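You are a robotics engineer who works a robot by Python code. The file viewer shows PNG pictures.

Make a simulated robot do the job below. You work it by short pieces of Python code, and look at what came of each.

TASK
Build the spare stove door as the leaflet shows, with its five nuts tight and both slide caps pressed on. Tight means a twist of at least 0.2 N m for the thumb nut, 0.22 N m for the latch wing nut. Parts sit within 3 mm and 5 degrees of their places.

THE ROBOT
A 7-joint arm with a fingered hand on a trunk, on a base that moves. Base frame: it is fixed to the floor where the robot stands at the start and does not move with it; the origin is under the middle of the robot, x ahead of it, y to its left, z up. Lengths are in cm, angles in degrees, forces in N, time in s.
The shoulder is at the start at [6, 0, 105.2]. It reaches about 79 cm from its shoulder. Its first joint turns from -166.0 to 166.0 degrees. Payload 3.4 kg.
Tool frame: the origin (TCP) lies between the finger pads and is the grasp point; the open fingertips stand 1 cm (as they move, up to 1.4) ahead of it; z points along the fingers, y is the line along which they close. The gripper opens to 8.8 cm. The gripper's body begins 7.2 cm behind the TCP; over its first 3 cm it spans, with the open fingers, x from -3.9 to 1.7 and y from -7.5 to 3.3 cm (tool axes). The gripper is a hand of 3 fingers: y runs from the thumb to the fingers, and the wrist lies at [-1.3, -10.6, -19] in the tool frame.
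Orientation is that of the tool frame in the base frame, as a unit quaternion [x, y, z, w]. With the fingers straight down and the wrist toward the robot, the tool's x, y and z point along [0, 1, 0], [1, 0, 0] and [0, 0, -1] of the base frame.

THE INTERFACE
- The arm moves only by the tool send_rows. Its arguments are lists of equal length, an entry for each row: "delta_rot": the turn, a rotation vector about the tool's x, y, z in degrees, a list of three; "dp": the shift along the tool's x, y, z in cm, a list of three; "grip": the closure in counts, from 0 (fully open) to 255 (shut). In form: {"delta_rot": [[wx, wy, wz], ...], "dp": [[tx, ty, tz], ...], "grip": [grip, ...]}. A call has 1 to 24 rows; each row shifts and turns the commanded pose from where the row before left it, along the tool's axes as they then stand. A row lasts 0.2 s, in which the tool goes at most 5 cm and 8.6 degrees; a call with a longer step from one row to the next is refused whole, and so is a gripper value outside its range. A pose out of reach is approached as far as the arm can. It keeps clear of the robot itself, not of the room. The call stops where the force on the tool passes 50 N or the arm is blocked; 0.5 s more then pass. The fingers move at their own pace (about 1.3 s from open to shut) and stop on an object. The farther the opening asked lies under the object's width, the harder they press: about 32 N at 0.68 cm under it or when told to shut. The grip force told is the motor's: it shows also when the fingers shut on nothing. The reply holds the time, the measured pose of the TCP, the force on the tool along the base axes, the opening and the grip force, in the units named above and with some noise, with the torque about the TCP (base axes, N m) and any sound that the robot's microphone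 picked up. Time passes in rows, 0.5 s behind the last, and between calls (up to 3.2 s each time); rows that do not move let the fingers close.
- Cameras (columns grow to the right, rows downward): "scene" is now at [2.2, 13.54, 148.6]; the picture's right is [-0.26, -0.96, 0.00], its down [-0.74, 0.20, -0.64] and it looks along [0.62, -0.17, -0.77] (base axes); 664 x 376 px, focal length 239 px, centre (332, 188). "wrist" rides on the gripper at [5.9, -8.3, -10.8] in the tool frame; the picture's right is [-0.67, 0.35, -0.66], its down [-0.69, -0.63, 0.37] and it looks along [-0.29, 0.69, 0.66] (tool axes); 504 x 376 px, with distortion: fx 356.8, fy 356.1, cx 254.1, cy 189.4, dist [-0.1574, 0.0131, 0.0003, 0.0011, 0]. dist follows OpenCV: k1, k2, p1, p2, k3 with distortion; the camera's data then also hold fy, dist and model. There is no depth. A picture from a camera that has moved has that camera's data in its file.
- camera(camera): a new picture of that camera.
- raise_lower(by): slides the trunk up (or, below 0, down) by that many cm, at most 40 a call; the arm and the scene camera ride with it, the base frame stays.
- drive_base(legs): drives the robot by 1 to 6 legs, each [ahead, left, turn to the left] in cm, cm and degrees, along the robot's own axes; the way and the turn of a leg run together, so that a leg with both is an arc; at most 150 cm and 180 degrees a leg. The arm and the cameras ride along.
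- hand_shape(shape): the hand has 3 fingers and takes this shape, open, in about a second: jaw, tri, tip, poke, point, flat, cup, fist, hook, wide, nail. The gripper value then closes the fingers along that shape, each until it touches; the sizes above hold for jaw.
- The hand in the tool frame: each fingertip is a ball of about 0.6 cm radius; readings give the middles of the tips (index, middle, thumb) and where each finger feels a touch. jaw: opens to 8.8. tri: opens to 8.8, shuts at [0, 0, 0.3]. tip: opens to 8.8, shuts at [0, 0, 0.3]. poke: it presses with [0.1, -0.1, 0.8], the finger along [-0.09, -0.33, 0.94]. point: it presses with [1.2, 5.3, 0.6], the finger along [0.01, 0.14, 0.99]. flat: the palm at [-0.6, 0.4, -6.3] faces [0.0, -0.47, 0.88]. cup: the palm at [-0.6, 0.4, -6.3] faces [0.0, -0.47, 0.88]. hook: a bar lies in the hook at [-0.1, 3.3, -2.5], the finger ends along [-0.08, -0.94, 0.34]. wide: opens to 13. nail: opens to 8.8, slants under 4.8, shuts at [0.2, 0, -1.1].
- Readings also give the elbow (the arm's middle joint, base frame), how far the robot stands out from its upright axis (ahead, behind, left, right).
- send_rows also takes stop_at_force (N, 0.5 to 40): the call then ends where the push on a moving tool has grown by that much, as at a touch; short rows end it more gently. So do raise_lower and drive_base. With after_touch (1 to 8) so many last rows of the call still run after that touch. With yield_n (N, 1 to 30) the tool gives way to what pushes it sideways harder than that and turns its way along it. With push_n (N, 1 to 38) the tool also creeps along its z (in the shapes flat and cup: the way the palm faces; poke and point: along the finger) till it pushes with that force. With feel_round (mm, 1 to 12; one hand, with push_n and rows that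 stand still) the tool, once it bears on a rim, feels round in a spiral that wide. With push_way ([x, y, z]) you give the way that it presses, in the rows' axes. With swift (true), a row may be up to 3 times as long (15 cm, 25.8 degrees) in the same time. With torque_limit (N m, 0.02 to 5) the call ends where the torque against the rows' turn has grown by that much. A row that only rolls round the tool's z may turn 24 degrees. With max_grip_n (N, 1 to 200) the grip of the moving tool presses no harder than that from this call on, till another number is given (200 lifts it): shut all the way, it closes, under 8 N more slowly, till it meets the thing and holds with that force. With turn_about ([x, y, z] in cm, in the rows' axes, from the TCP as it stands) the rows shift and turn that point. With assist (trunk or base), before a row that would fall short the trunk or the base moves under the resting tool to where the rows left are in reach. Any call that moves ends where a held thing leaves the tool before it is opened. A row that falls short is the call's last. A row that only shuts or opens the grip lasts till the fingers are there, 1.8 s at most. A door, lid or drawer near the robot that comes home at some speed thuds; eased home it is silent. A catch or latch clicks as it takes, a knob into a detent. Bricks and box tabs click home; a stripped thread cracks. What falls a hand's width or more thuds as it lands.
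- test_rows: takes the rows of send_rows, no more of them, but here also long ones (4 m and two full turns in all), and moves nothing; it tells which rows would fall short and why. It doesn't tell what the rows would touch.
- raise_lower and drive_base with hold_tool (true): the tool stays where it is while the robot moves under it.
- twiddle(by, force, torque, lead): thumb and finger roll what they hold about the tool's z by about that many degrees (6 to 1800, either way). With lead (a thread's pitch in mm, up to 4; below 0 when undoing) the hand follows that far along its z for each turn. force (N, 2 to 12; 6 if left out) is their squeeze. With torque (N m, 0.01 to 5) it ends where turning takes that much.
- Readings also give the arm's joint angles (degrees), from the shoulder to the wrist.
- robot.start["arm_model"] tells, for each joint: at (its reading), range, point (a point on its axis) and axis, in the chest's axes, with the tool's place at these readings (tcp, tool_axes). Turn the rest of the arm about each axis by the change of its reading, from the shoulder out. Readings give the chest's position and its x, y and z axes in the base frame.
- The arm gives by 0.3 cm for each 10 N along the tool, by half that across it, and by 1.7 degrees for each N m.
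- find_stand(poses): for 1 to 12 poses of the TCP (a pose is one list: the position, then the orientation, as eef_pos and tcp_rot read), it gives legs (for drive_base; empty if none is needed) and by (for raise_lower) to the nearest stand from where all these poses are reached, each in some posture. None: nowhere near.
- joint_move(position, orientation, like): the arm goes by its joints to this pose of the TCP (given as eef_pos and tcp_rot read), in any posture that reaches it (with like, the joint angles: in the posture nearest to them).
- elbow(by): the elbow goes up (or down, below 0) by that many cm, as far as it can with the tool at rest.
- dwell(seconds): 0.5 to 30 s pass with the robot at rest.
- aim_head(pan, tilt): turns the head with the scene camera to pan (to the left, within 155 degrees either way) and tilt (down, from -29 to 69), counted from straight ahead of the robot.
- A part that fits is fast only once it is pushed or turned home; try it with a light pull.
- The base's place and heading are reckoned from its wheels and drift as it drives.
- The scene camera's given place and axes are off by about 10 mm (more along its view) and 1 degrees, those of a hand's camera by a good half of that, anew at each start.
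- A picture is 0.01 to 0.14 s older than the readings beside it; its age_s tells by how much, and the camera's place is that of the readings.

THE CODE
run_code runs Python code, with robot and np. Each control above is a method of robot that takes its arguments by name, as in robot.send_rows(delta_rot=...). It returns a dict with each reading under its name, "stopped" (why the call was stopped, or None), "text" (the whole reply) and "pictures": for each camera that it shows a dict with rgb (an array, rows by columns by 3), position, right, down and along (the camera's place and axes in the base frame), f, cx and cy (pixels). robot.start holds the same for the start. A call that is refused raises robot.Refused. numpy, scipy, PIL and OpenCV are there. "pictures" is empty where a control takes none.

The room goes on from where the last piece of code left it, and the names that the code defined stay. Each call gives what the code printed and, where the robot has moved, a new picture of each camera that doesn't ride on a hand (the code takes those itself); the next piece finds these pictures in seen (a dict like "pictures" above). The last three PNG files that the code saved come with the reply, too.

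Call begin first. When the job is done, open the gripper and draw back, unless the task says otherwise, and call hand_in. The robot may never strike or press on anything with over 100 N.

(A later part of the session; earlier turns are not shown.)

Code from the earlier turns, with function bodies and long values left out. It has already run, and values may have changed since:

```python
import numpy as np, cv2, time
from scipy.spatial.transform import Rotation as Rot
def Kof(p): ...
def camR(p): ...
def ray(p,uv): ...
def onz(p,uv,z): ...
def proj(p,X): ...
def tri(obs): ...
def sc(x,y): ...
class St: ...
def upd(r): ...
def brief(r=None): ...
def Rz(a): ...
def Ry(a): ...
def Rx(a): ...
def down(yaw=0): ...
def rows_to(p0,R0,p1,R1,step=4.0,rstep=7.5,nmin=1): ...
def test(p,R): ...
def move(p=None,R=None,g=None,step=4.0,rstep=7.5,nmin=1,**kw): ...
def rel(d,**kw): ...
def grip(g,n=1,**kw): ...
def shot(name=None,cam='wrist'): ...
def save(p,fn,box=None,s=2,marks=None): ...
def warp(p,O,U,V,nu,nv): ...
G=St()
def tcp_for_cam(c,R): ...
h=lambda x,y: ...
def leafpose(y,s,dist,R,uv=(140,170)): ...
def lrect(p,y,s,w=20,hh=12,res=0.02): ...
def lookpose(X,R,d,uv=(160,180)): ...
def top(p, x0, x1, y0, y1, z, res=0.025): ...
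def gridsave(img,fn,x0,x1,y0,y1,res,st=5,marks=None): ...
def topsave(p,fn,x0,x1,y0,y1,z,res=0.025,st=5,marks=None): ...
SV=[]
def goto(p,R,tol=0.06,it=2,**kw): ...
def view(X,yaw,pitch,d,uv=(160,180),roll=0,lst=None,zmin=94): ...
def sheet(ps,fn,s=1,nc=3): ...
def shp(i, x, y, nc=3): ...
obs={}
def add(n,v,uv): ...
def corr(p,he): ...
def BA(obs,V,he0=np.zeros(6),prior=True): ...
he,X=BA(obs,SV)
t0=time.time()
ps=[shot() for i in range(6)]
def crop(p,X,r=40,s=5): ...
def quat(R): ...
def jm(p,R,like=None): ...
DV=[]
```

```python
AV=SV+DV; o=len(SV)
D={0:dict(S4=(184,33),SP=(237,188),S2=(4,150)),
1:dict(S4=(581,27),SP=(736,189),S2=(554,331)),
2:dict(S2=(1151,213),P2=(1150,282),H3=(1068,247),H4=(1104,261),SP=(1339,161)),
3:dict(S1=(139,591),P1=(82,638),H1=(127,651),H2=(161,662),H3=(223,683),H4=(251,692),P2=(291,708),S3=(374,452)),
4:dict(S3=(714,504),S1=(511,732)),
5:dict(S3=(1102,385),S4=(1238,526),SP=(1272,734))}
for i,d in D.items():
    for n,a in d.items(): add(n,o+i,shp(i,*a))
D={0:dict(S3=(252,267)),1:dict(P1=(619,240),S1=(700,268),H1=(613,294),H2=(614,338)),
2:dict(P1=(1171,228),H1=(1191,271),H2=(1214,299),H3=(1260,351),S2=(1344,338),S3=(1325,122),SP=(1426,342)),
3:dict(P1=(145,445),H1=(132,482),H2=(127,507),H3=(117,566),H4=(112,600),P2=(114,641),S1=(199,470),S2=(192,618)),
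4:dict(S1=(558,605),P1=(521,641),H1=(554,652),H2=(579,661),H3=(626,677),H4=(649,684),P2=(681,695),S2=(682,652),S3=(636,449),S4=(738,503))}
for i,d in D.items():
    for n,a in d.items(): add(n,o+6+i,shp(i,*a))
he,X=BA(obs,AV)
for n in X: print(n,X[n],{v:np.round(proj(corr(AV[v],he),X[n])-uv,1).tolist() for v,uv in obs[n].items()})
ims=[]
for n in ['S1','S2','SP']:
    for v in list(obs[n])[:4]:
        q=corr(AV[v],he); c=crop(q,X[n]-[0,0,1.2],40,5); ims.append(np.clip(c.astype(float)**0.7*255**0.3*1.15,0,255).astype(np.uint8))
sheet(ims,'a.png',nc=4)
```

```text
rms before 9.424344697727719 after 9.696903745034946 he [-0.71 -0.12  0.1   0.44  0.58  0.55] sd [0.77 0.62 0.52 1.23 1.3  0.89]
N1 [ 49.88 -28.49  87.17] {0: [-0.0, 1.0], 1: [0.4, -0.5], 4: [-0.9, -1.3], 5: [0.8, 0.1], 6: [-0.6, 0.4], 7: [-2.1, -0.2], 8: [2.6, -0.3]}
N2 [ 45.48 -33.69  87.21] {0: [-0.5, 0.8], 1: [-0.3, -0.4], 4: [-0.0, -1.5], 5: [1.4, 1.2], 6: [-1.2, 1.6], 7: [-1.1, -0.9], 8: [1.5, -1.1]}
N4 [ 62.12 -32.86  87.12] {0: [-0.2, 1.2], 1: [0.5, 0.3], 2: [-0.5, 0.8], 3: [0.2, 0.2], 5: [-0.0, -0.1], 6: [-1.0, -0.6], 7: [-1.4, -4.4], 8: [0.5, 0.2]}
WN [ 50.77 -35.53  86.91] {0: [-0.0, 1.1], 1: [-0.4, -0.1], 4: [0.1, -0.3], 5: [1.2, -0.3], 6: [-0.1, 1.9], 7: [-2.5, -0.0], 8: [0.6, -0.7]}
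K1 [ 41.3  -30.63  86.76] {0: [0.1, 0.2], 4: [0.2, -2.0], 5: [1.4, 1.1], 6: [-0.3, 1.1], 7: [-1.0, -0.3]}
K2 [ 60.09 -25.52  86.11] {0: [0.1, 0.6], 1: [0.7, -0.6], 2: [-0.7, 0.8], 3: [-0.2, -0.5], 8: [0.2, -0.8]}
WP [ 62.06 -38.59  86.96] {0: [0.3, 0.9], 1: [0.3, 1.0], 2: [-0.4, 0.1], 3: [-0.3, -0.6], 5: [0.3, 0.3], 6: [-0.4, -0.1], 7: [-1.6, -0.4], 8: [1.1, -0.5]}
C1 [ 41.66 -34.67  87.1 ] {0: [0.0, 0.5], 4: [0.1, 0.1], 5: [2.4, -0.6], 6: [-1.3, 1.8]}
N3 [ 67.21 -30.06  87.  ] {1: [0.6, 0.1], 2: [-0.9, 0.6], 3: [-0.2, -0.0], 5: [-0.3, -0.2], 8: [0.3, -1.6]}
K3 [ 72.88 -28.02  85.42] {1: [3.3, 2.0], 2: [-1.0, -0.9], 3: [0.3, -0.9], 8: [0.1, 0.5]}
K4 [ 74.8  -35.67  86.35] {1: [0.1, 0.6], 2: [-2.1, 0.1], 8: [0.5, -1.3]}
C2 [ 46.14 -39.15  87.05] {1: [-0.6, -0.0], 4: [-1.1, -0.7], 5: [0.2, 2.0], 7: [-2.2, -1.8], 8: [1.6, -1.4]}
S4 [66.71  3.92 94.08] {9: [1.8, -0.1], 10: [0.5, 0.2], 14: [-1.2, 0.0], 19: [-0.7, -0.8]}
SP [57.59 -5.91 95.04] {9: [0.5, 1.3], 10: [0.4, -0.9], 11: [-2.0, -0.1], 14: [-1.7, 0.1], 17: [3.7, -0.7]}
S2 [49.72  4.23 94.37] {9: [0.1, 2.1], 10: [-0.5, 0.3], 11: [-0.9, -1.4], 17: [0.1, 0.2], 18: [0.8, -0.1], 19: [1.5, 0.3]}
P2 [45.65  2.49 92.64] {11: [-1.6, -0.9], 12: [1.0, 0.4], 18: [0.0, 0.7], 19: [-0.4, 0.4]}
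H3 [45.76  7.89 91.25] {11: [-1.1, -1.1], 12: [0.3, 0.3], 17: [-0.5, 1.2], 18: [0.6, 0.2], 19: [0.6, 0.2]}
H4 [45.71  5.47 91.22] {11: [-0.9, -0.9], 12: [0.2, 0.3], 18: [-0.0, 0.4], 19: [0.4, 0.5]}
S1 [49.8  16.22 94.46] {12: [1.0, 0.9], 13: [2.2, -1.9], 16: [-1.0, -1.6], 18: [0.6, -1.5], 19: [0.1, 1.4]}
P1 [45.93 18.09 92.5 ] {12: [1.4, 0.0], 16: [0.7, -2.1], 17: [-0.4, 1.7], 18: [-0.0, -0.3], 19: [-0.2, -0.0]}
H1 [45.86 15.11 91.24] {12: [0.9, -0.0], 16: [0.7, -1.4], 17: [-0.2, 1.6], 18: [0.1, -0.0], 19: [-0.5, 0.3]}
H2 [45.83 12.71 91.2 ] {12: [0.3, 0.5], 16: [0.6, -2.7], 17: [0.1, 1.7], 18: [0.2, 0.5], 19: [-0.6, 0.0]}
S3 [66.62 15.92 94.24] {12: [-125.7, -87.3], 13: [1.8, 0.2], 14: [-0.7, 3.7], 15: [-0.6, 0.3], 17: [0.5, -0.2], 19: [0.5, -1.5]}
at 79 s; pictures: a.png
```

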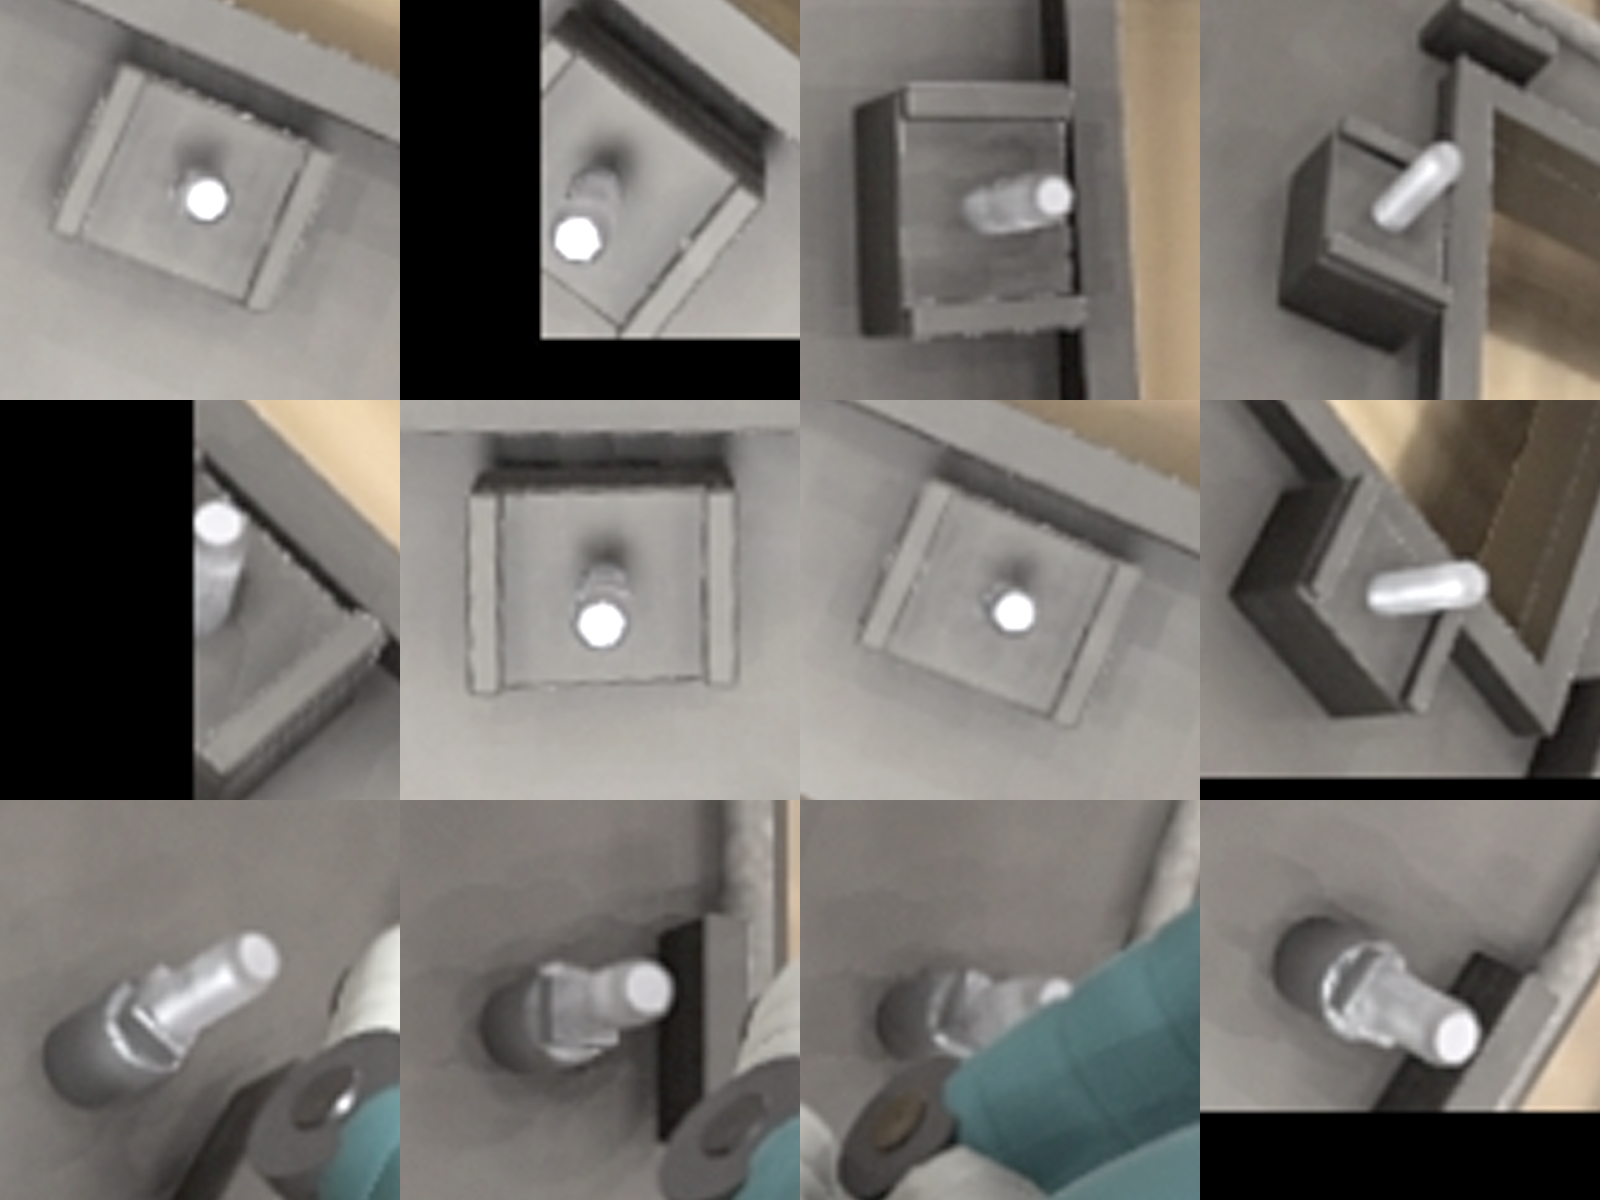

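```python
obs['S4'][12]=obs['S3'].pop(12)
he,X=BA(obs,AV)
move([55,8,108],down(0)); 
ims=[];FT={}
for shape in ['nail','tip','jaw']:
    r=upd(robot.hand_shape(shape=shape)); G.g=0
    for g in [0,100,150,180,210,235,255]:
        r=grip(g); FT[shape,g]=np.array(r['fingertips']); print(shape,g,r['finger_gap'],r['finger_force'],r['fingertips'])
        if g in (150,210,255): ims.append(shot(shape+str(g)))
sheet(ims,'a.png')
```

```text
rms before 2.5111132986496716 after 1.0385535274703654 he [-0.68 -0.12  0.1   0.43  0.53  0.57] sd [0.08 0.07 0.06 0.13 0.13 0.09]
nail 0 8.36 0.1 [[0.0, 4.87, 0.17], [-0.65, -0.38, -3.95], [0.05, -4.96, 0.09]]
nail 100 5.45 0.1 [[0.0, 3.0, -0.67], [-0.77, -0.29, -4.07], [0.0, -3.04, -0.83]]
nail 150 3.61 0.1 [[0.1, 2.28, -1.06], [-0.77, -0.29, -4.07], [0.0, -2.37, -1.25]]
nail 180 2.48 0.0 [[0.22, 1.78, -1.09], [-0.65, -0.32, -3.91], [0.09, -1.88, -1.09]]
nail 210 1.45 0.1 [[0.17, 1.41, -0.96], [-0.72, -0.33, -4.05], [0.22, -1.34, -1.11]]
nail 235 0.47 0.1 [[0.27, 0.61, -1.11], [-0.72, -0.33, -4.05], [0.17, -0.64, -1.28]]
nail 255 0.0 32.3 [[0.24, 0.32, -1.04], [-0.71, -0.27, -4.39], [0.22, -0.32, -1.29]]
tip 0 8.03 0.1 [[-0.02, 4.62, 0.36], [-0.76, -0.29, -3.97], [0.01, -4.99, 0.1]]
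tip 100 5.13 0.3 [[0.0, 3.22, 0.32], [-0.78, -0.29, -4.01], [-0.03, -3.24, 0.26]]
tip 150 3.49 0.1 [[-0.02, 2.29, 0.28], [-0.86, -0.37, -3.95], [0.04, -2.36, 0.26]]
tip 180 2.17 0.1 [[0.0, 1.79, 0.41], [-0.83, -0.29, -4.06], [0.0, -1.85, 0.12]]
tip 210 1.14 0.0 [[-0.04, 1.21, 0.34], [-0.69, -0.31, -4.01], [0.03, -1.33, 0.26]]
tip 235 0.59 0.1 [[0.1, 0.88, 0.28], [-0.66, -0.31, -3.93], [0.02, -1.01, 0.32]]
tip 255 0.0 31.9 [[0.6, -2.03, -1.07], [-0.78, 0.04, -4.3], [-0.29, 1.24, -0.5]]
jaw 0 8.24 0.0 [[0.52, 5.02, 0.25], [-0.97, 4.97, 0.4], [0.0, -5.01, 0.08]]
jaw 100 5.29 0.1 [[0.54, 3.32, 0.31], [-0.95, 3.25, 0.27], [0.07, -3.23, 0.23]]
jaw 150 3.45 0.0 [[0.55, 2.37, 0.3], [-0.93, 2.44, 0.3], [-0.07, -2.18, 0.12]]
jaw 180 2.45 0.0 [[0.58, 1.64, 0.3], [-0.94, 1.88, 0.28], [-0.02, -1.79, 0.26]]
jaw 210 1.46 0.0 [[0.53, 1.12, 0.31], [-0.94, 1.17, 0.29], [0.21, -1.04, 0.1]]
jaw 235 0.8 0.0 [[0.56, 0.77, 0.29], [-0.96, 0.89, 0.27], [0.07, -0.9, 0.18]]
jaw 255 0.0 31.8 [[0.49, -0.14, 0.05], [-0.91, 0.12, 0.26], [-0.16, 0.39, -0.1]]
at 105 s; pictures: scene, a.png
```

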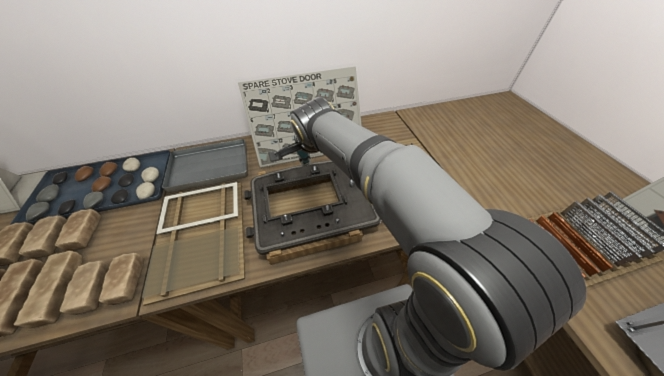

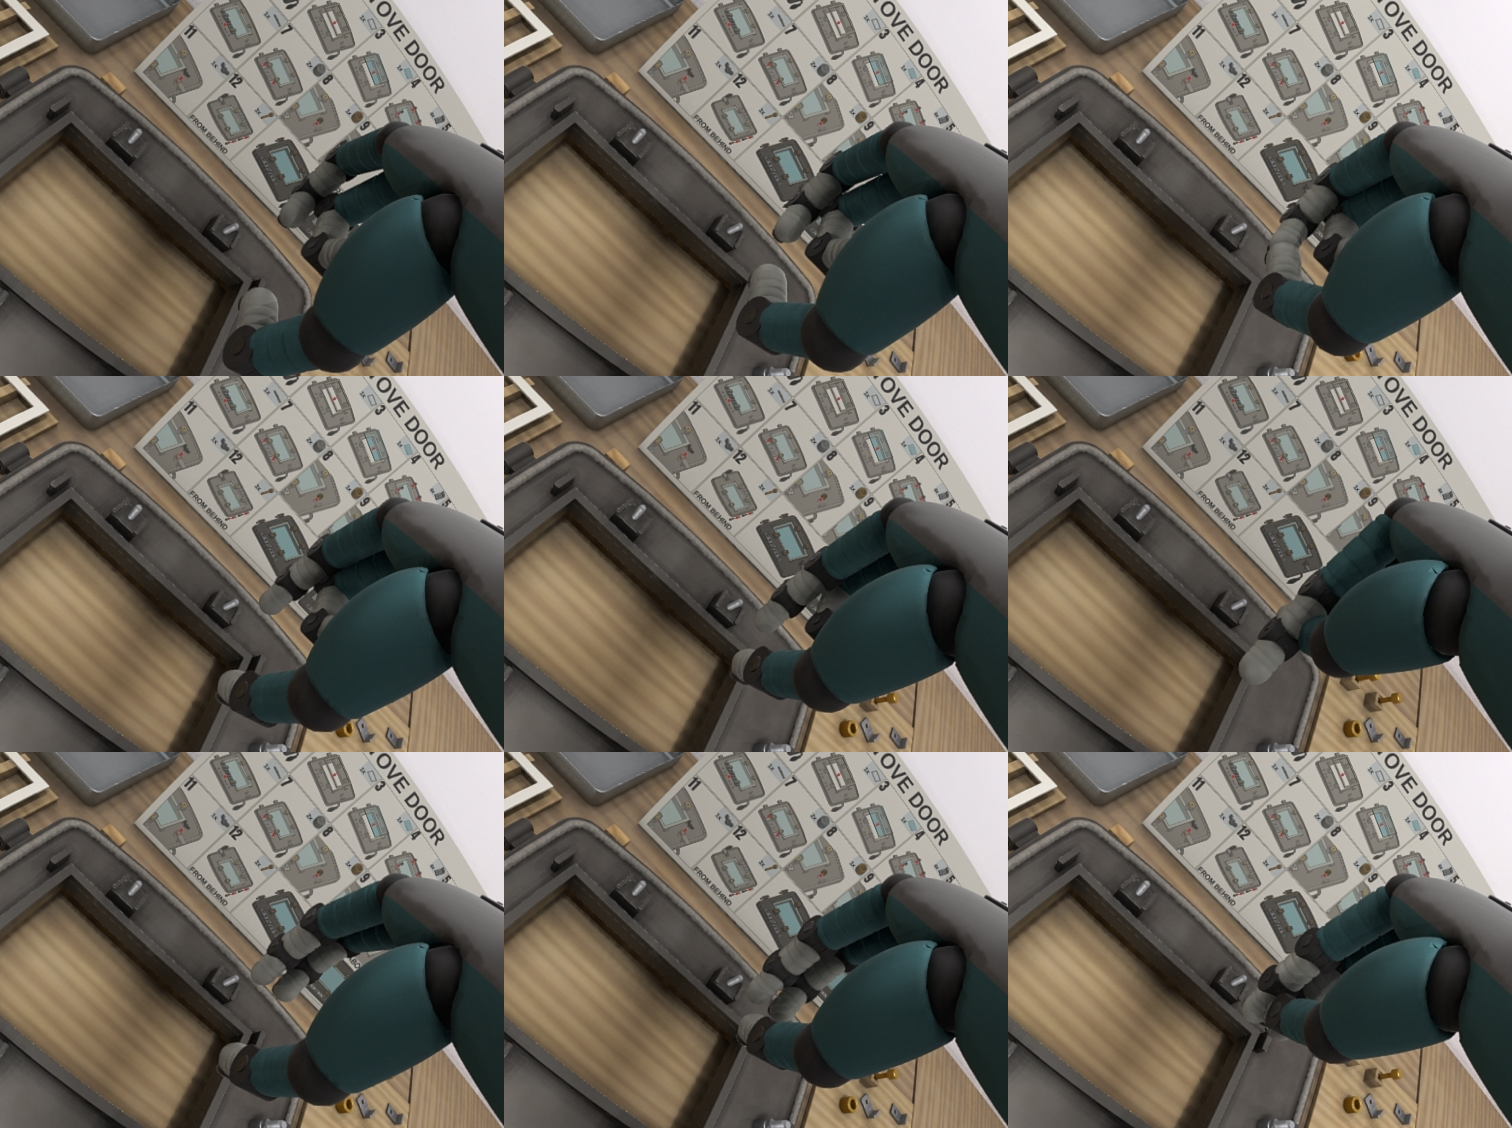

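```python
grip(0)
upd(robot.hand_shape(shape='fist')); G.g=0
HE=he.copy()
_shot0=shot
def shot(name=None,cam='wrist'):
    r=robot.camera(camera=cam); p=r['pictures'][cam]
    p['tcp']=G.p.copy(); p['Rt']=G.R.copy(); p['q']=np.array(G.r['joint angles']); p['rd']={k:v for k,v in G.r.items() if k not in('pictures','text')}
    if cam=='wrist':
        raw=dict(p); p=corr(p,HE); p['raw']=raw
    if name: G.pics[name]=p
    return p
GV=[]
view([50,40,87],30,20,40,lst=GV,zmin=98)
view([63,40,87],40,10,38,lst=GV,zmin=98)
view([57,35,87],70,-10,32,lst=GV,zmin=98)
view([48,36,87],20,0,28,lst=GV,zmin=97)
view([48,52,87],60,0,30,lst=GV,zmin=97)
view([64,52,87],60,-10,32,lst=GV,zmin=97)
sheet(GV,'a.png')
```

```text
0 [50, 40, 87] 30 20 [ 44.9   34.49 112.48] [-24.4, 21.4, 32.8, 67.7, -18.2, 78.5, 24.5]
1 [63, 40, 87] 40 10 [ 56.75  30.68 108.71] [-12.6, 28.9, 31.8, 66.2, -15.3, 61.4, 1.6]
2 [57, 35, 87] 70 -10 [55.1  21.96 99.92] [39.5, 28.3, 63.5, 104.9, 21.5, 34.1, -70.8]
3 [48, 36, 87] 20 0 [41.37 30.02 98.58] [36.5, -20.4, 82.6, 123.4, 4.7, 26.4, 28.0]
4 [48, 52, 87] 60 0 [ 45.95  41.97 100.17] [98.9, -26.6, 138.7, 91.3, 42.4, 37.1, -38.9]
5 [64, 52, 87] 60 -10 [60.32 38.87 99.77] [115.3, -47.5, 127.2, 73.7, 81.9, 50.0, -68.9]
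at 127 s; pictures: scene, a.png
```

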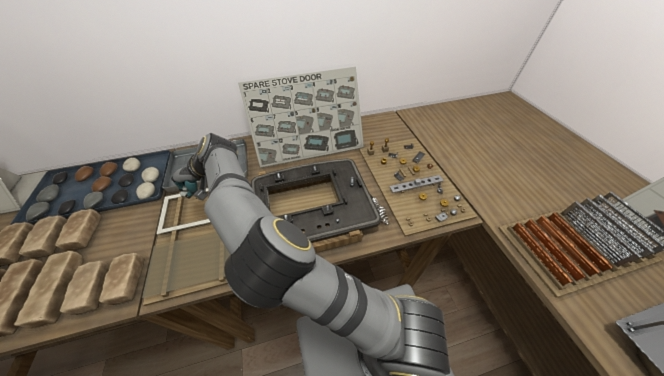

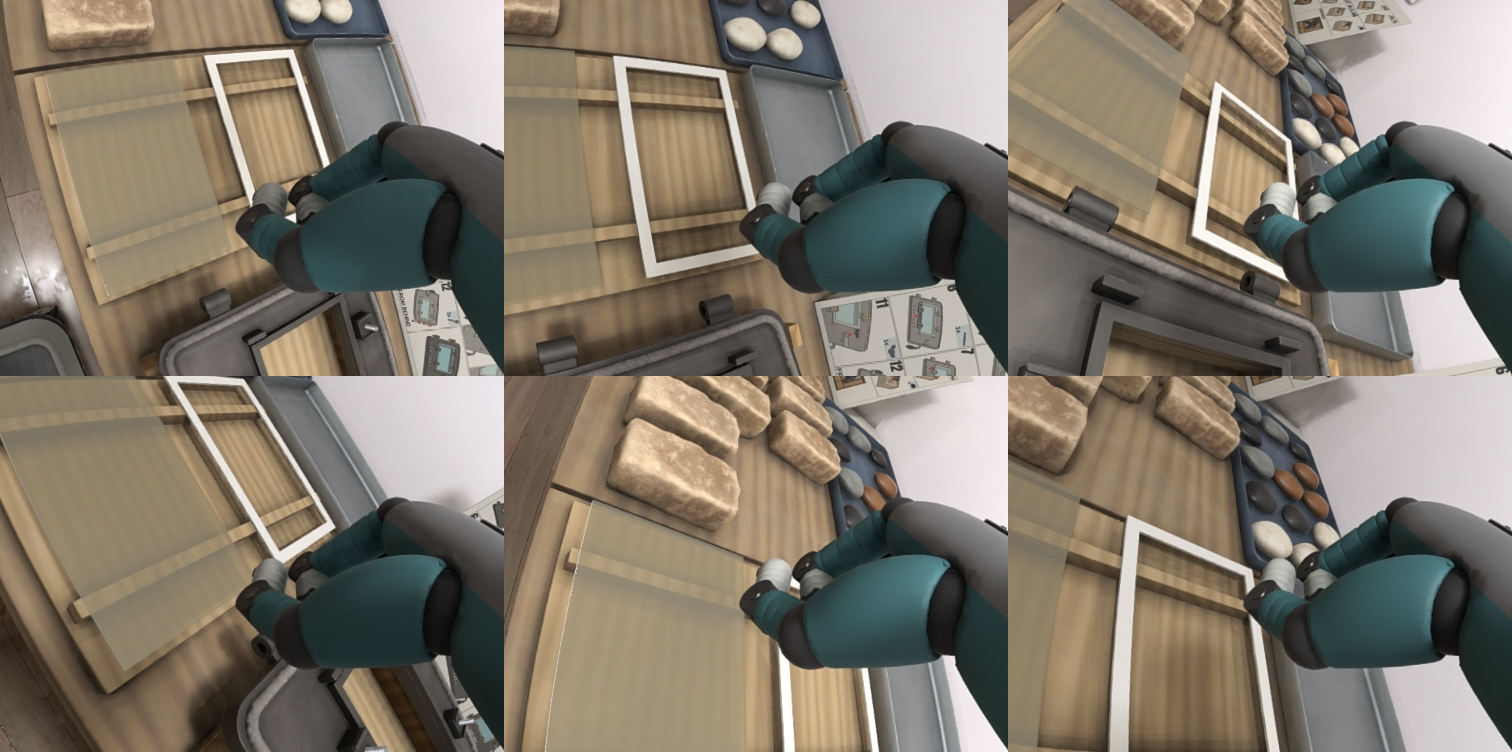

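```python
print(G.r['elbow'])
rel([-5,-5,10])
jm([52,25,110],down(30),[-30,10,0,95,0,45,0]); print(G.r['elbow'])
def T(V,d,off=0): 
    X,e=tri([(V[i+off],shp(i,*a)) for i,a in d.items()]); return X,e
for n,d in dict(gNL={0:(205,56),1:(614,56),2:(1216,82),5:(1128,516)},gNR={1:(646,277),2:(1191,237),3:(279,563)},gFL={0:(293,50),1:(725,69),5:(1251,566)},
   glNR={0:(110,299),3:(125,672)},glNL={0:(47,73),4:(591,501)},glFR={1:(602,285),2:(1146,215)},glFL={0:(176,58),1:(575,49),2:(1191,56),5:(1081,491)},
   bNR={0:(99,303),3:(106,692)},bNL={0:(35,74),4:(574,502)}).items():
    print(n,T(GV,d))
save(GV[3],'a.png',box=(0,120,300,376),s=4)
save(GV[2],'b.png',box=(0,0,330,376),s=3)
```

```text
[25.05, 17.56, 121.67]
eef_pos: [52.04, 24.89, 109.99] | ft_force: [0.1, 0.2, -0.2] | torque: [0.02, 0.01, 0.02] | finger_gap: 8.09 | finger_force: 0.1 | joint angles: [-4.2, 1.0, 28.0, 99.7, -2.7, 42.2, 3.6]
[17.05, 1.6, 131.31]
gNL (array([59.57, 54.22, 87.72]), [0.7, 1.1, 0.4, 0.6])
gNR (array([59.18, 30.96, 87.59]), [0.2, 2.1, 1.9])
gFL (array([73.13, 53.74, 88.51]), [0.4, 1.7, 1.8])
glNR (array([40.64, 30.99, 87.4 ]), [0.5, 0.8])
glNL (array([41.09, 55.15, 86.81]), [1.5, 2.0])
glFR (array([55.08, 31.15, 87.14]), [1.3, 1.4])
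glFL (array([55.16, 53.93, 88.6 ]), [0.5, 2.0, 1.6, 1.2])
bNR (array([39.64, 30.56, 85.37]), [0.6, 0.9])
bNL (array([40.14, 56.45, 84.11]), [0.2, 0.3])
at 133 s; pictures: scene, a.png, b.png
```

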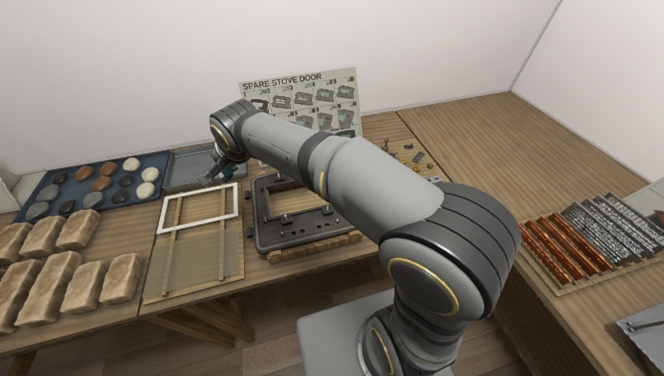

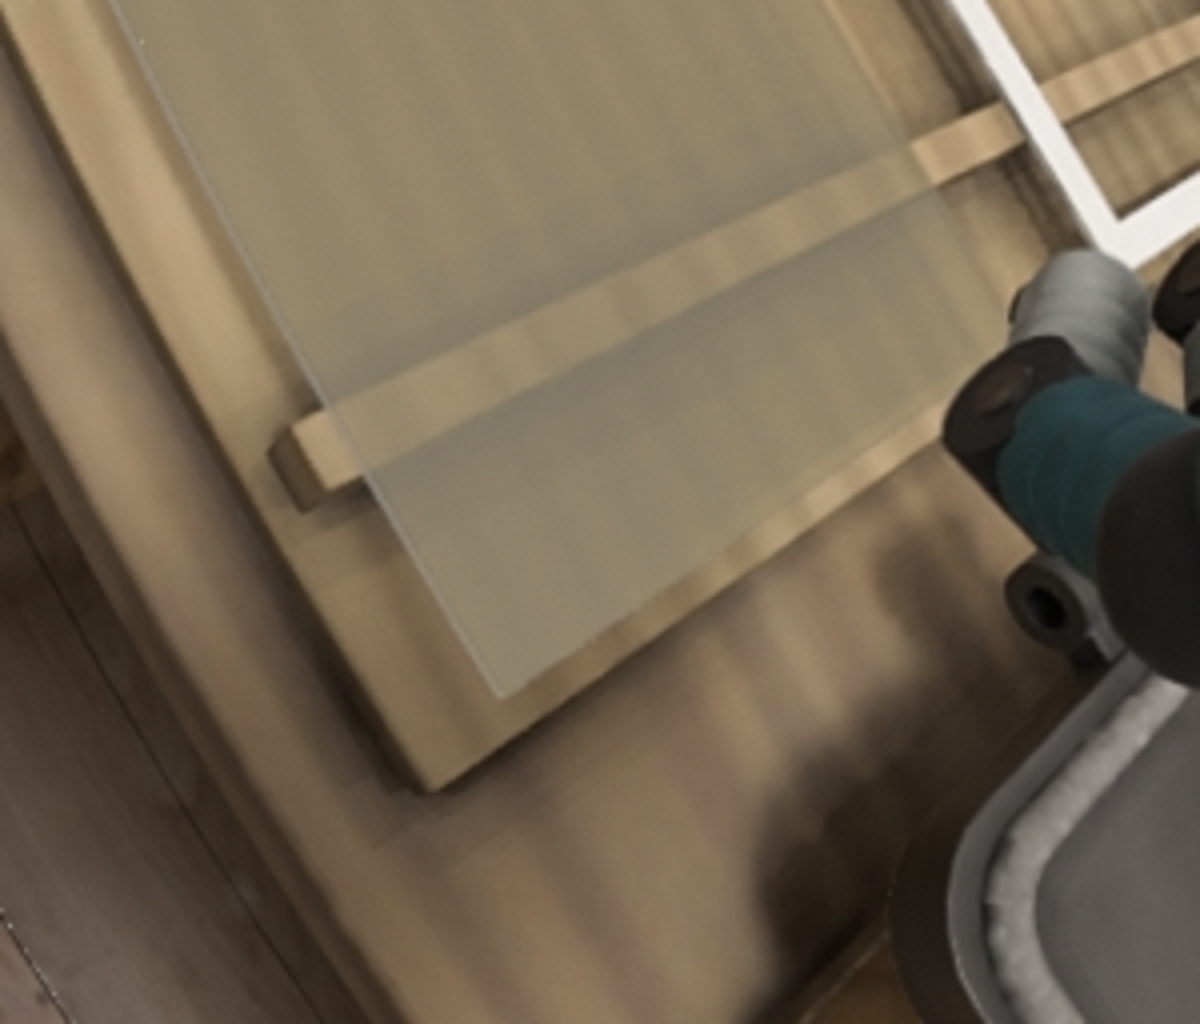

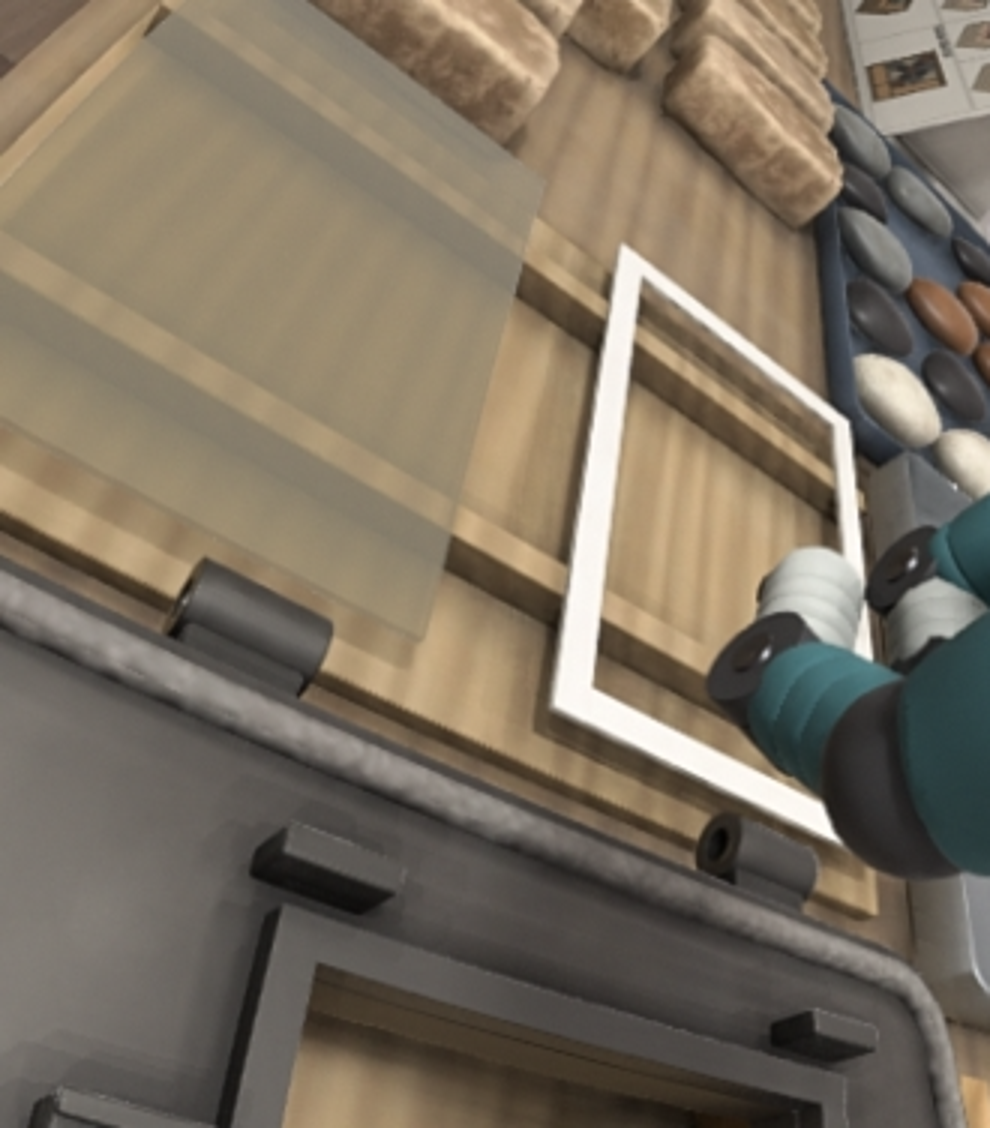

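```python
r=upd(robot.hand_shape(shape='wide')); print(r['finger_gap'],r['fingertips'])
r=upd(robot.hand_shape(shape='jaw')); G.g=0
r=upd(robot.aim_head(pan=0,tilt=30))
s=shot(cam='scene'); print(s['position'],s['along'])
Pt=s['position']+s['along']*26
xa=-np.array(s['along']); 
za=np.cross(xa,[0,1,0]); za*=np.sign(-za[2]); za/=np.linalg.norm(za)
Rs=np.c_[xa,np.cross(za,xa),za]
print(Pt,Rs)
for ang in [0,30,60,90]:
    Rr=Rs@Rx(ang); print(ang,Rr[:,2],test(Pt,Rr)[:250])
```

```text
10.72 [[0.5, 6.64, -0.95], [-0.9, 6.83, -1.04], [0.15, -6.88, -0.84]]
[ 12.07  15.87 152.08] [ 0.87 -0.   -0.5 ]
[ 34.6   15.83 139.1 ] [[-0.87  0.   -0.5 ]
 [ 0.    1.    0.  ]
 [ 0.5  -0.   -0.87]]
0 [-0.5   0.   -0.87] would fall short: row 1 (row 1: joint 6 at its end (1 is at the shoulder); short by 5.9 cm and 11.0 degrees; the last pose is in reach with the trunk moved by 5.0 cm; with assist the robot looks for a place from which the rows are in reach)
fingertip
30 [-0.43 -0.5  -0.75] would fall short: row 1 (row 1: joint 6 at its end (1 is at the shoulder); short by 14.0 cm and 32.0 degrees; no clear posture reaches the last pose from here; with assist the robot looks for a place from which the rows are in reach)
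fingertips at th
60 [-0.25 -0.87 -0.43] would fall short: row 1 (row 1: joint 6 at its end (1 is at the shoulder); short by 18.4 cm and 51.0 degrees; no clear posture reaches the last pose from here; it does with the base 31.8 cm ahead and 31.8 to the left; with assist the robot looks for 
90 [-0. -1.  0.] would fall short: row 1 (row 1: joint 6 at its end (1 is at the shoulder); short by 21.3 cm and 73.0 degrees; no clear posture reaches the last pose from here; it does with the base 14.1 cm ahead and 14.1 to the left; with assist the robot looks for
at 138 s; pictures: scene
```

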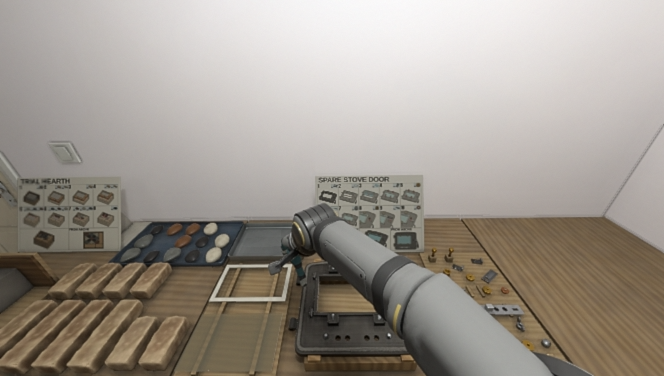

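```python
for ang in [-45,-70,-90,-110]:
    Rr=Rs@Rx(ang); print(ang,Rr[:,2],Pt+Rr@[-1.3,-10.6,-19],test(Pt,Rr)[:200])
```

```text
-45 [-0.35  0.71 -0.61] [ 38.66  -5.11 143.62] every row is in reach
fingertips at the last pose, as now bent (base frame): [[36.0, 19.6, 142.3], [37.2, 19.8, 141.6], [32.9, 12.5, 136.1]]
-70 [-0.17  0.94 -0.3 ] [ 33.97  -5.66 135.47] every row is in reach
fingertips at the last pose, as now bent (base frame): [[36.6, 17.9, 143.4], [37.8, 18.0, 142.7], [32.3, 14.3, 135.1]]
-90 [ 0.  1. -0.] [ 30.41  -3.18 129.29] every row is in reach
fingertips at the last pose, as now bent (base frame): [[36.7, 16.2, 143.7], [38.0, 16.3, 143.1], [32.1, 16.1, 134.8]]
-110 [0.17 0.94 0.3 ] [ 27.49   1.6  124.2 ] every row is in reach
fingertips at the last pose, as now bent (base frame): [[36.6, 14.5, 143.5], [37.9, 14.6, 142.9], [32.3, 17.8, 135.1]]
at 141 s; pictures: scene
```

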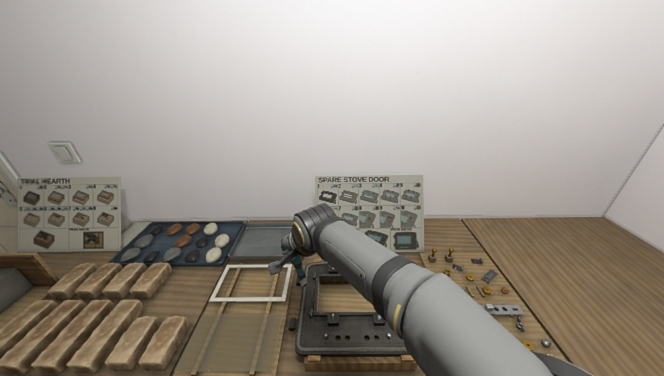

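```python
Rr=Rs@Rx(-90)
goto(Pt+[0,2,0],Rr); brief()
ims=[];PR={}
for shape,gs in [('jaw',[170,235]),('nail',[170,225]),('tip',[170,225])]:
    upd(robot.hand_shape(shape=shape))
    for g in gs:
        r=grip(g); s=shot(cam='scene'); PR[shape,g]=s
        res=0.025
        im=warp(s,G.p+G.R@[0,7,3],G.R@[0,0,-res],G.R@[0,-res,0],560,560)
        im=im.copy()
        for f in r['fingertips']:
            cv2.circle(im,(int((3-f[2])/res),int((7-f[1])/res)),int(0.6/res),(255,0,0),1)
        ims.append(im); print(shape,g,r['finger_gap'],r['fingertips'])
sheet(ims,'a.png')
```

```text
eef_pos: [34.4, 17.85, 139.09] | ft_force: [0.3, -0.6, 0.1] | torque: [0.01, 0.01, 0.01] | finger_gap: 8.05 | finger_force: 0.1 | joint angles: [-47.0, -50.7, -27.3, 133.9, 110.1, 48.3, -81.6] | joints allow a turn about the tool's z of: [10.0, -130.0]
jaw 170 2.94 [[0.49, 2.01, 0.33], [-0.91, 2.02, 0.27], [0.07, -2.11, 0.19]]
jaw 235 0.48 [[0.51, 0.85, 0.28], [-0.93, 0.8, 0.28], [0.03, -0.63, 0.21]]
nail 170 2.85 [[0.13, 2.01, -0.99], [-0.83, -0.33, -3.96], [0.14, -2.02, -1.24]]
nail 225 1.07 [[0.24, 0.99, -1.11], [-0.77, -0.3, -4.09], [0.22, -1.21, -1.1]]
tip 170 3.01 [[-0.03, 2.02, 0.24], [-0.83, -0.32, -4.03], [-0.06, -2.1, 0.24]]
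tip 225 0.81 [[0.11, 0.9, 0.34], [-0.68, -0.43, -3.98], [0.0, -1.28, 0.23]]
at 163 s; pictures: scene, a.png
```

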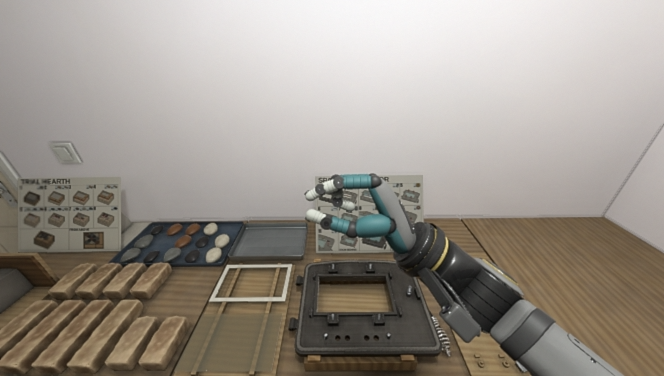

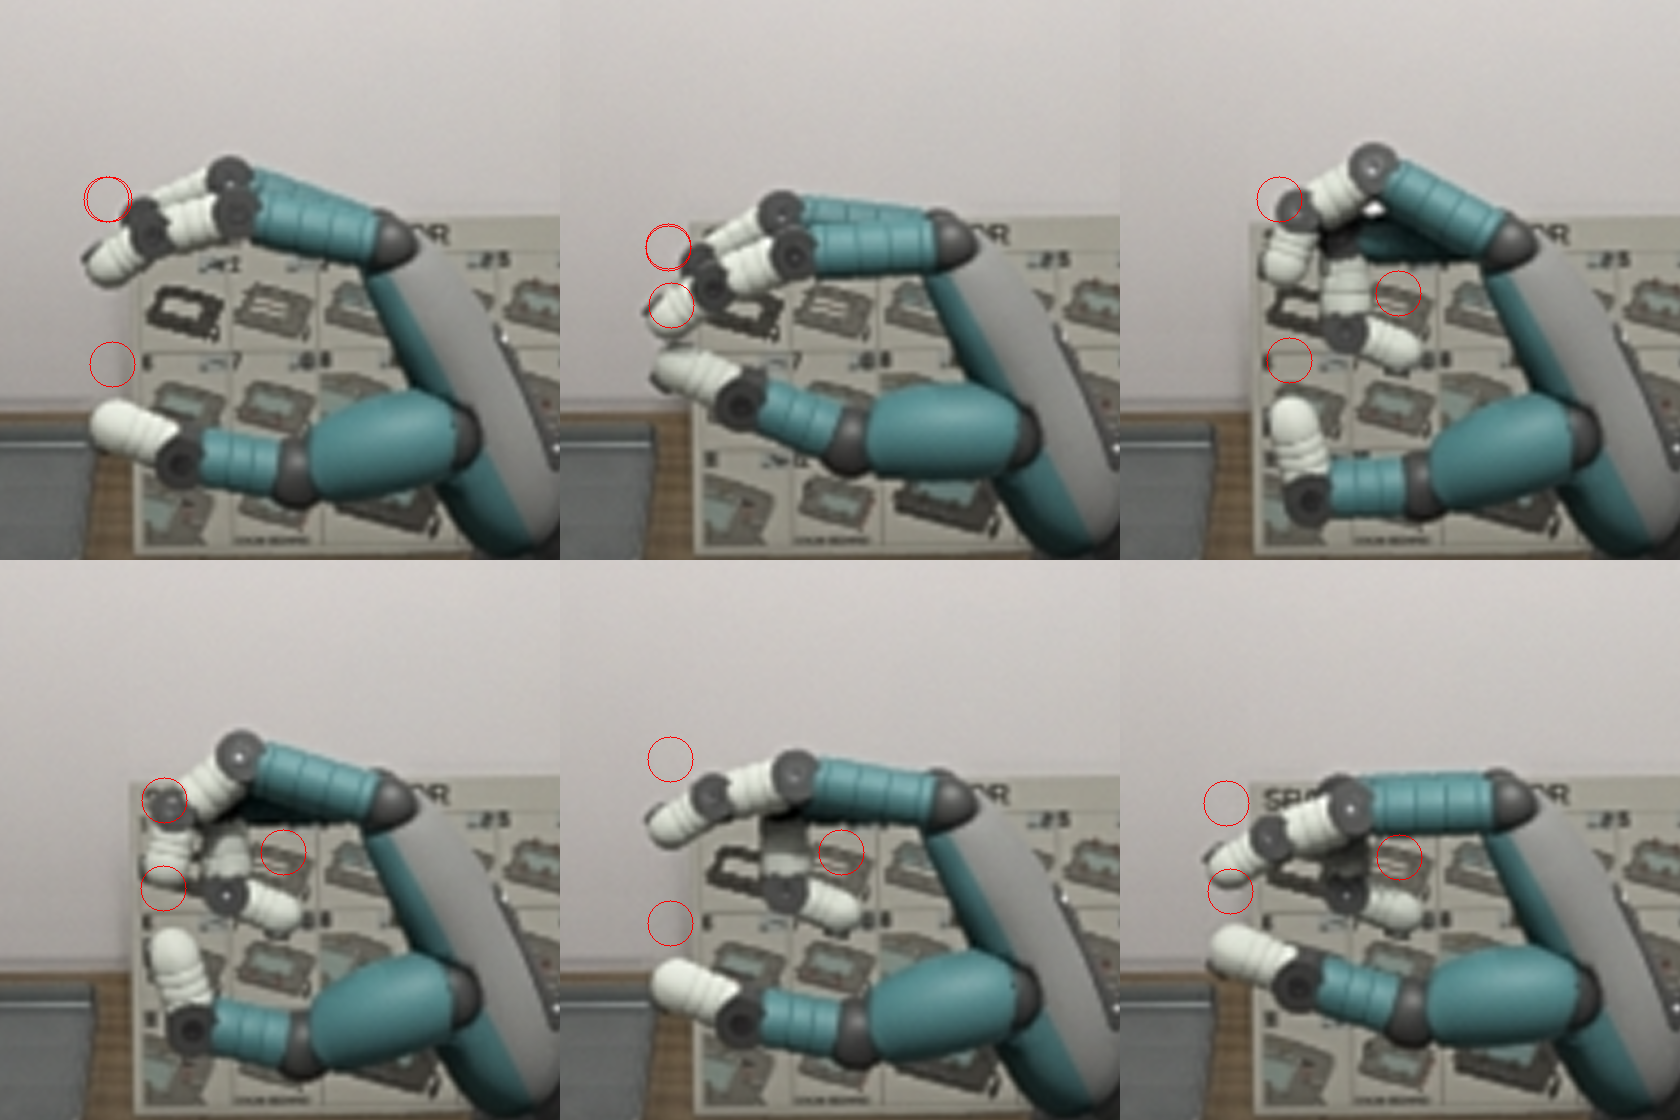

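```python
lib3=r'''
from scipy.optimize import minimize, least_squares
from scipy.ndimage import map_coordinates, gaussian_filter
def samp(p,X,img=None):
    uv=np.atleast_2d(proj(p,X)); img=p['rgb'] if img is None else img
    return np.stack([map_coordinates(img[...,c].astype(np.float32),[uv[:,1],uv[:,0]],order=1,mode='nearest') for c in range(img.shape[2])],-1)
def circfit(p,C,r,search=0.25,ax=None,arc=None,fitr=False,sig=0.6):
    C=np.array(C,float); U,V=(np.array([1.,0,0]),np.array([0,1.,0])) if ax is None else ax
    a=np.radians(np.linspace(0,360,48,endpoint=False) if arc is None else np.linspace(arc[0],arc[1],40))
    D=np.cos(a)[:,None]*U+np.sin(a)[:,None]*V
    img=gaussian_filter(np.sqrt(p['rgb'].astype(np.float32))*16,(sig,sig,0))
    ch=[np.ascontiguousarray(img[...,c]) for c in range(3)]
    e=np.linalg.norm(C-p['position'])/p['f']*0.9
    def f(x):
        c=C+x[0]*U+x[1]*V; rr=x[2] if fitr else r
        uv=proj(p,np.r_[c+D*(rr+e),c+D*(rr-e)])
        s=np.stack([map_coordinates(k,[uv[:,1],uv[:,0]],order=1,mode='nearest') for k in ch],-1)
        return -np.mean(np.sqrt(np.linalg.norm(s[:len(a)]-s[len(a):],axis=1)+1e-6))
    g=np.arange(-search,search+1e-6,max(e*0.8,search/6))
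    best=min(((f([x,y,r]),x,y) for x in g for y in g))
    x0=np.array([best[1],best[2]]+([r] if fitr else []))
    s=minimize(f,x0,method='Nelder-Mead',options=dict(xatol=1e-3,fatol=1e-4,initial_simplex=np.r_[[x0],x0+np.eye(len(x0))*e*0.5]))
    return C+s.x[0]*U+s.x[1]*V,(s.x[2] if fitr else r),s.fun**2
def circpts(C,r,n=40,ax=None):
    U,V=(np.array([1.,0,0]),np.array([0,1.,0])) if ax is None else ax
    a=np.linspace(0,2*np.pi,n+1); return np.array(C)+r*(np.cos(a)[:,None]*U+np.sin(a)[:,None]*V)
def cropd(p,X,r=40,s=5,polys=(),gam=1.0,txt=None):
    u,v=proj(p,X)
    M=np.array([[s,0,r*s-u*s],[0,s,r*s-v*s]],float)
    im=cv2.warpAffine(p['rgb'],M,(int(2*r*s),int(2*r*s)),flags=cv2.INTER_CUBIC)
    if gam!=1: im=(255*(im/255.)**gam).astype(np.uint8)
    cols=[(255,0,0),(0,255,0),(0,128,255),(255,0,255),(0,255,255),(255,255,0)]
    for i,P in enumerate(polys):
        uv=np.atleast_2d(proj(p,P)); q=(uv*s+M[:,2])
        if len(q)==1: cv2.drawMarker(im,tuple(int(round(k)) for k in q[0]),cols[i%6],cv2.MARKER_CROSS,9,1)
        else: cv2.polylines(im,[np.round(q*16).astype(np.int32)],False,cols[i%6],1,cv2.LINE_AA,4)
    if txt: cv2.putText(im,str(txt),(4,16),0,0.55,(255,255,255),1)
    return im
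'''
open('lib3.py','w').write(lib3); exec(lib3)
grip(0); upd(robot.hand_shape(shape='jaw')); G.g=0
rad={'N':0.27,'H':0.7,'K':0.33,'S':0.22,'P':0.25,'C':0.35,'W':0.3}
obs2={};ims=[]
for n in obs:
    if n in('WP',): continue
    rs=[]
    for v,uv in obs[n].items():
        q=corr(AV[v],HE); C=onz(q,uv,X[n][2])
        if min(uv[0],uv[1],504-uv[0],376-uv[1])<8: continue
        c,r,sc_=circfit(q,C,rad[n[0]],search=0.12,fitr=True)
        rs.append((v,round(r,2),round(sc_),round(float(np.linalg.norm(proj(q,c)-uv)),1)))
        obs2.setdefault(n,{})[v]=proj(q,c)
        ims.append(cropd(q,c,13,5,[circpts(c,r)],txt=f'{n} {v}'))
    print(n,rs)
sheet(ims,'a.png',nc=13)
```

```text
N1 [(0, np.float64(0.32), 128, 0.5), (1, np.float64(0.31), 165, 0.1), (4, np.float64(0.29), 141, 0.9), (5, np.float64(0.29), 132, 1.6), (6, np.float64(0.3), 130, 1.8), (7, np.float64(0.3), 136, 0.2), (8, np.float64(0.3), 139, 1.2)]
N2 [(0, np.float64(0.31), 120, 0.3), (1, np.float64(0.3), 125, 0.1), (4, np.float64(0.3), 156, 0.4), (5, np.float64(0.29), 128, 1.0), (6, np.float64(0.29), 126, 0.6), (7, np.float64(0.27), 120, 1.3), (8, np.float64(0.28), 133, 0.8)]
N4 [(0, np.float64(0.29), 132, 0.3), (1, np.float64(0.32), 94, 0.2), (2, np.float64(0.3), 115, 0.3), (3, np.float64(0.31), 116, 0.8), (5, np.float64(0.25), 85, 2.3), (6, np.float64(0.26), 102, 3.0), (7, np.float64(0.28), 120, 3.6), (8, np.float64(0.29), 118, 0.7)]
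WN [(0, np.float64(0.41), 120, 0.3), (1, np.float64(0.4), 152, 0.3), (4, np.float64(0.4), 119, 0.6), (5, np.float64(0.27), 75, 2.3), (6, np.float64(0.38), 102, 0.5), (7, np.float64(0.39), 115, 1.0), (8, np.float64(0.38), 123, 0.8)]
K1 [(0, np.float64(0.33), 142, 0.2), (4, np.float64(0.29), 149, 0.6), (5, np.float64(0.34), 145, 0.8), (6, np.float64(0.33), 151, 0.2), (7, np.float64(0.34), 161, 0.7)]
K2 [(1, np.float64(0.35), 117, 0.3), (2, np.float64(0.35), 118, 0.6), (3, np.float64(0.36), 115, 0.3), (8, np.float64(0.35), 114, 0.6)]
C1 [(0, np.float64(0.47), 54, 1.2), (4, np.float64(0.46), 87, 1.0), (5, np.float64(0.48), 48, 4.2), (6, np.float64(0.47), 27, 2.4)]
N3 [(1, np.float64(0.31), 115, 0.2), (2, np.float64(0.29), 120, 0.5), (3, np.float64(0.3), 122, 0.8), (5, np.float64(-0.0), 43, 2.3), (8, np.float64(0.29), 120, 1.4)]
K3 [(1, np.float64(0.35), 85, 0.4), (2, np.float64(0.2), 55, 3.1), (3, np.float64(0.25), 12, 1.3), (8, np.float64(0.34), 82, 0.4)]
K4 [(1, np.float64(0.32), 71, 0.8), (2, np.float64(0.31), 72, 2.1), (8, np.float64(0.3), 68, 0.3)]
C2 [(1, np.float64(0.48), 48, 1.7), (4, np.float64(0.48), 57, 2.3), (5, np.float64(0.49), 18, 1.8), (7, np.float64(0.28), 26, 1.3), (8, np.float64(0.47), 50, 3.1)]
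S4 [(9, np.float64(0.17), 49, 2.0), (10, np.float64(0.21), 76, 2.0), (14, np.float64(0.21), 84, 1.4), (19, np.float64(0.21), 73, 1.4), (12, np.float64(0.19), 59, 2.1)]
SP [(9, np.float64(0.31), 53, 0.8), (10, np.float64(0.33), 103, 2.0), (11, np.float64(0.15), 59, 0.9), (14, np.float64(0.32), 118, 2.8), (17, np.float64(0.19), 46, 1.5)]
S2 [(10, np.float64(0.21), 119, 0.2), (11, np.float64(0.21), 119, 0.2), (17, np.float64(0.24), 44, 3.4), (18, np.float64(0.21), 97, 2.6), (19, np.float64(0.2), 105, 1.9)]
P2 [(11, np.float64(0.28), 127, 0.8), (12, np.float64(0.29), 100, 0.5), (18, np.float64(0.28), 110, 0.6), (19, np.float64(0.27), 117, 1.1)]
H3 [(11, np.float64(0.76), 79, 0.1), (12, np.float64(0.71), 87, 0.2), (17, np.float64(0.68), 100, 0.9), (18, np.float64(0.71), 77, 0.3), (19, np.float64(0.73), 73, 0.7)]
H4 [(11, np.float64(0.75), 85, 0.3), (12, np.float64(0.7), 100, 0.3), (18, np.float64(0.72), 82, 0.2), (19, np.float64(0.71), 81, 0.1)]
S1 [(12, np.float64(0.21), 122, 0.5), (16, np.float64(0.21), 101, 0.8), (18, np.float64(0.31), 54, 2.7), (19, np.float64(0.22), 131, 0.5)]
P1 [(12, np.float64(0.28), 134, 0.7), (16, np.float64(0.28), 105, 0.9), (17, np.float64(0.3), 99, 0.4), (18, np.float64(0.3), 63, 1.1), (19, np.float64(0.27), 138, 0.7)]
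H1 [(12, np.float64(0.75), 81, 0.7), (16, np.float64(0.72), 59, 0.2), (17, np.float64(0.69), 87, 0.4), (18, np.float64(0.67), 97, 0.1), (19, np.float64(0.76), 71, 0.8)]
H2 [(12, np.float64(0.74), 80, 0.3), (16, np.float64(0.72), 58, 1.0), (17, np.float64(0.7), 74, 0.7), (18, np.float64(0.68), 92, 0.5), (19, np.float64(0.75), 71, 1.1)]
S3 [(13, np.float64(0.22), 83, 2.2), (14, np.float64(0.22), 90, 1.2), (15, np.float64(0.22), 77, 2.1), (17, np.float64(0.15), 36, 1.5), (19, np.float64(0.32), 52, 3.0)]
at 169 s; pictures: scene, a.png
```

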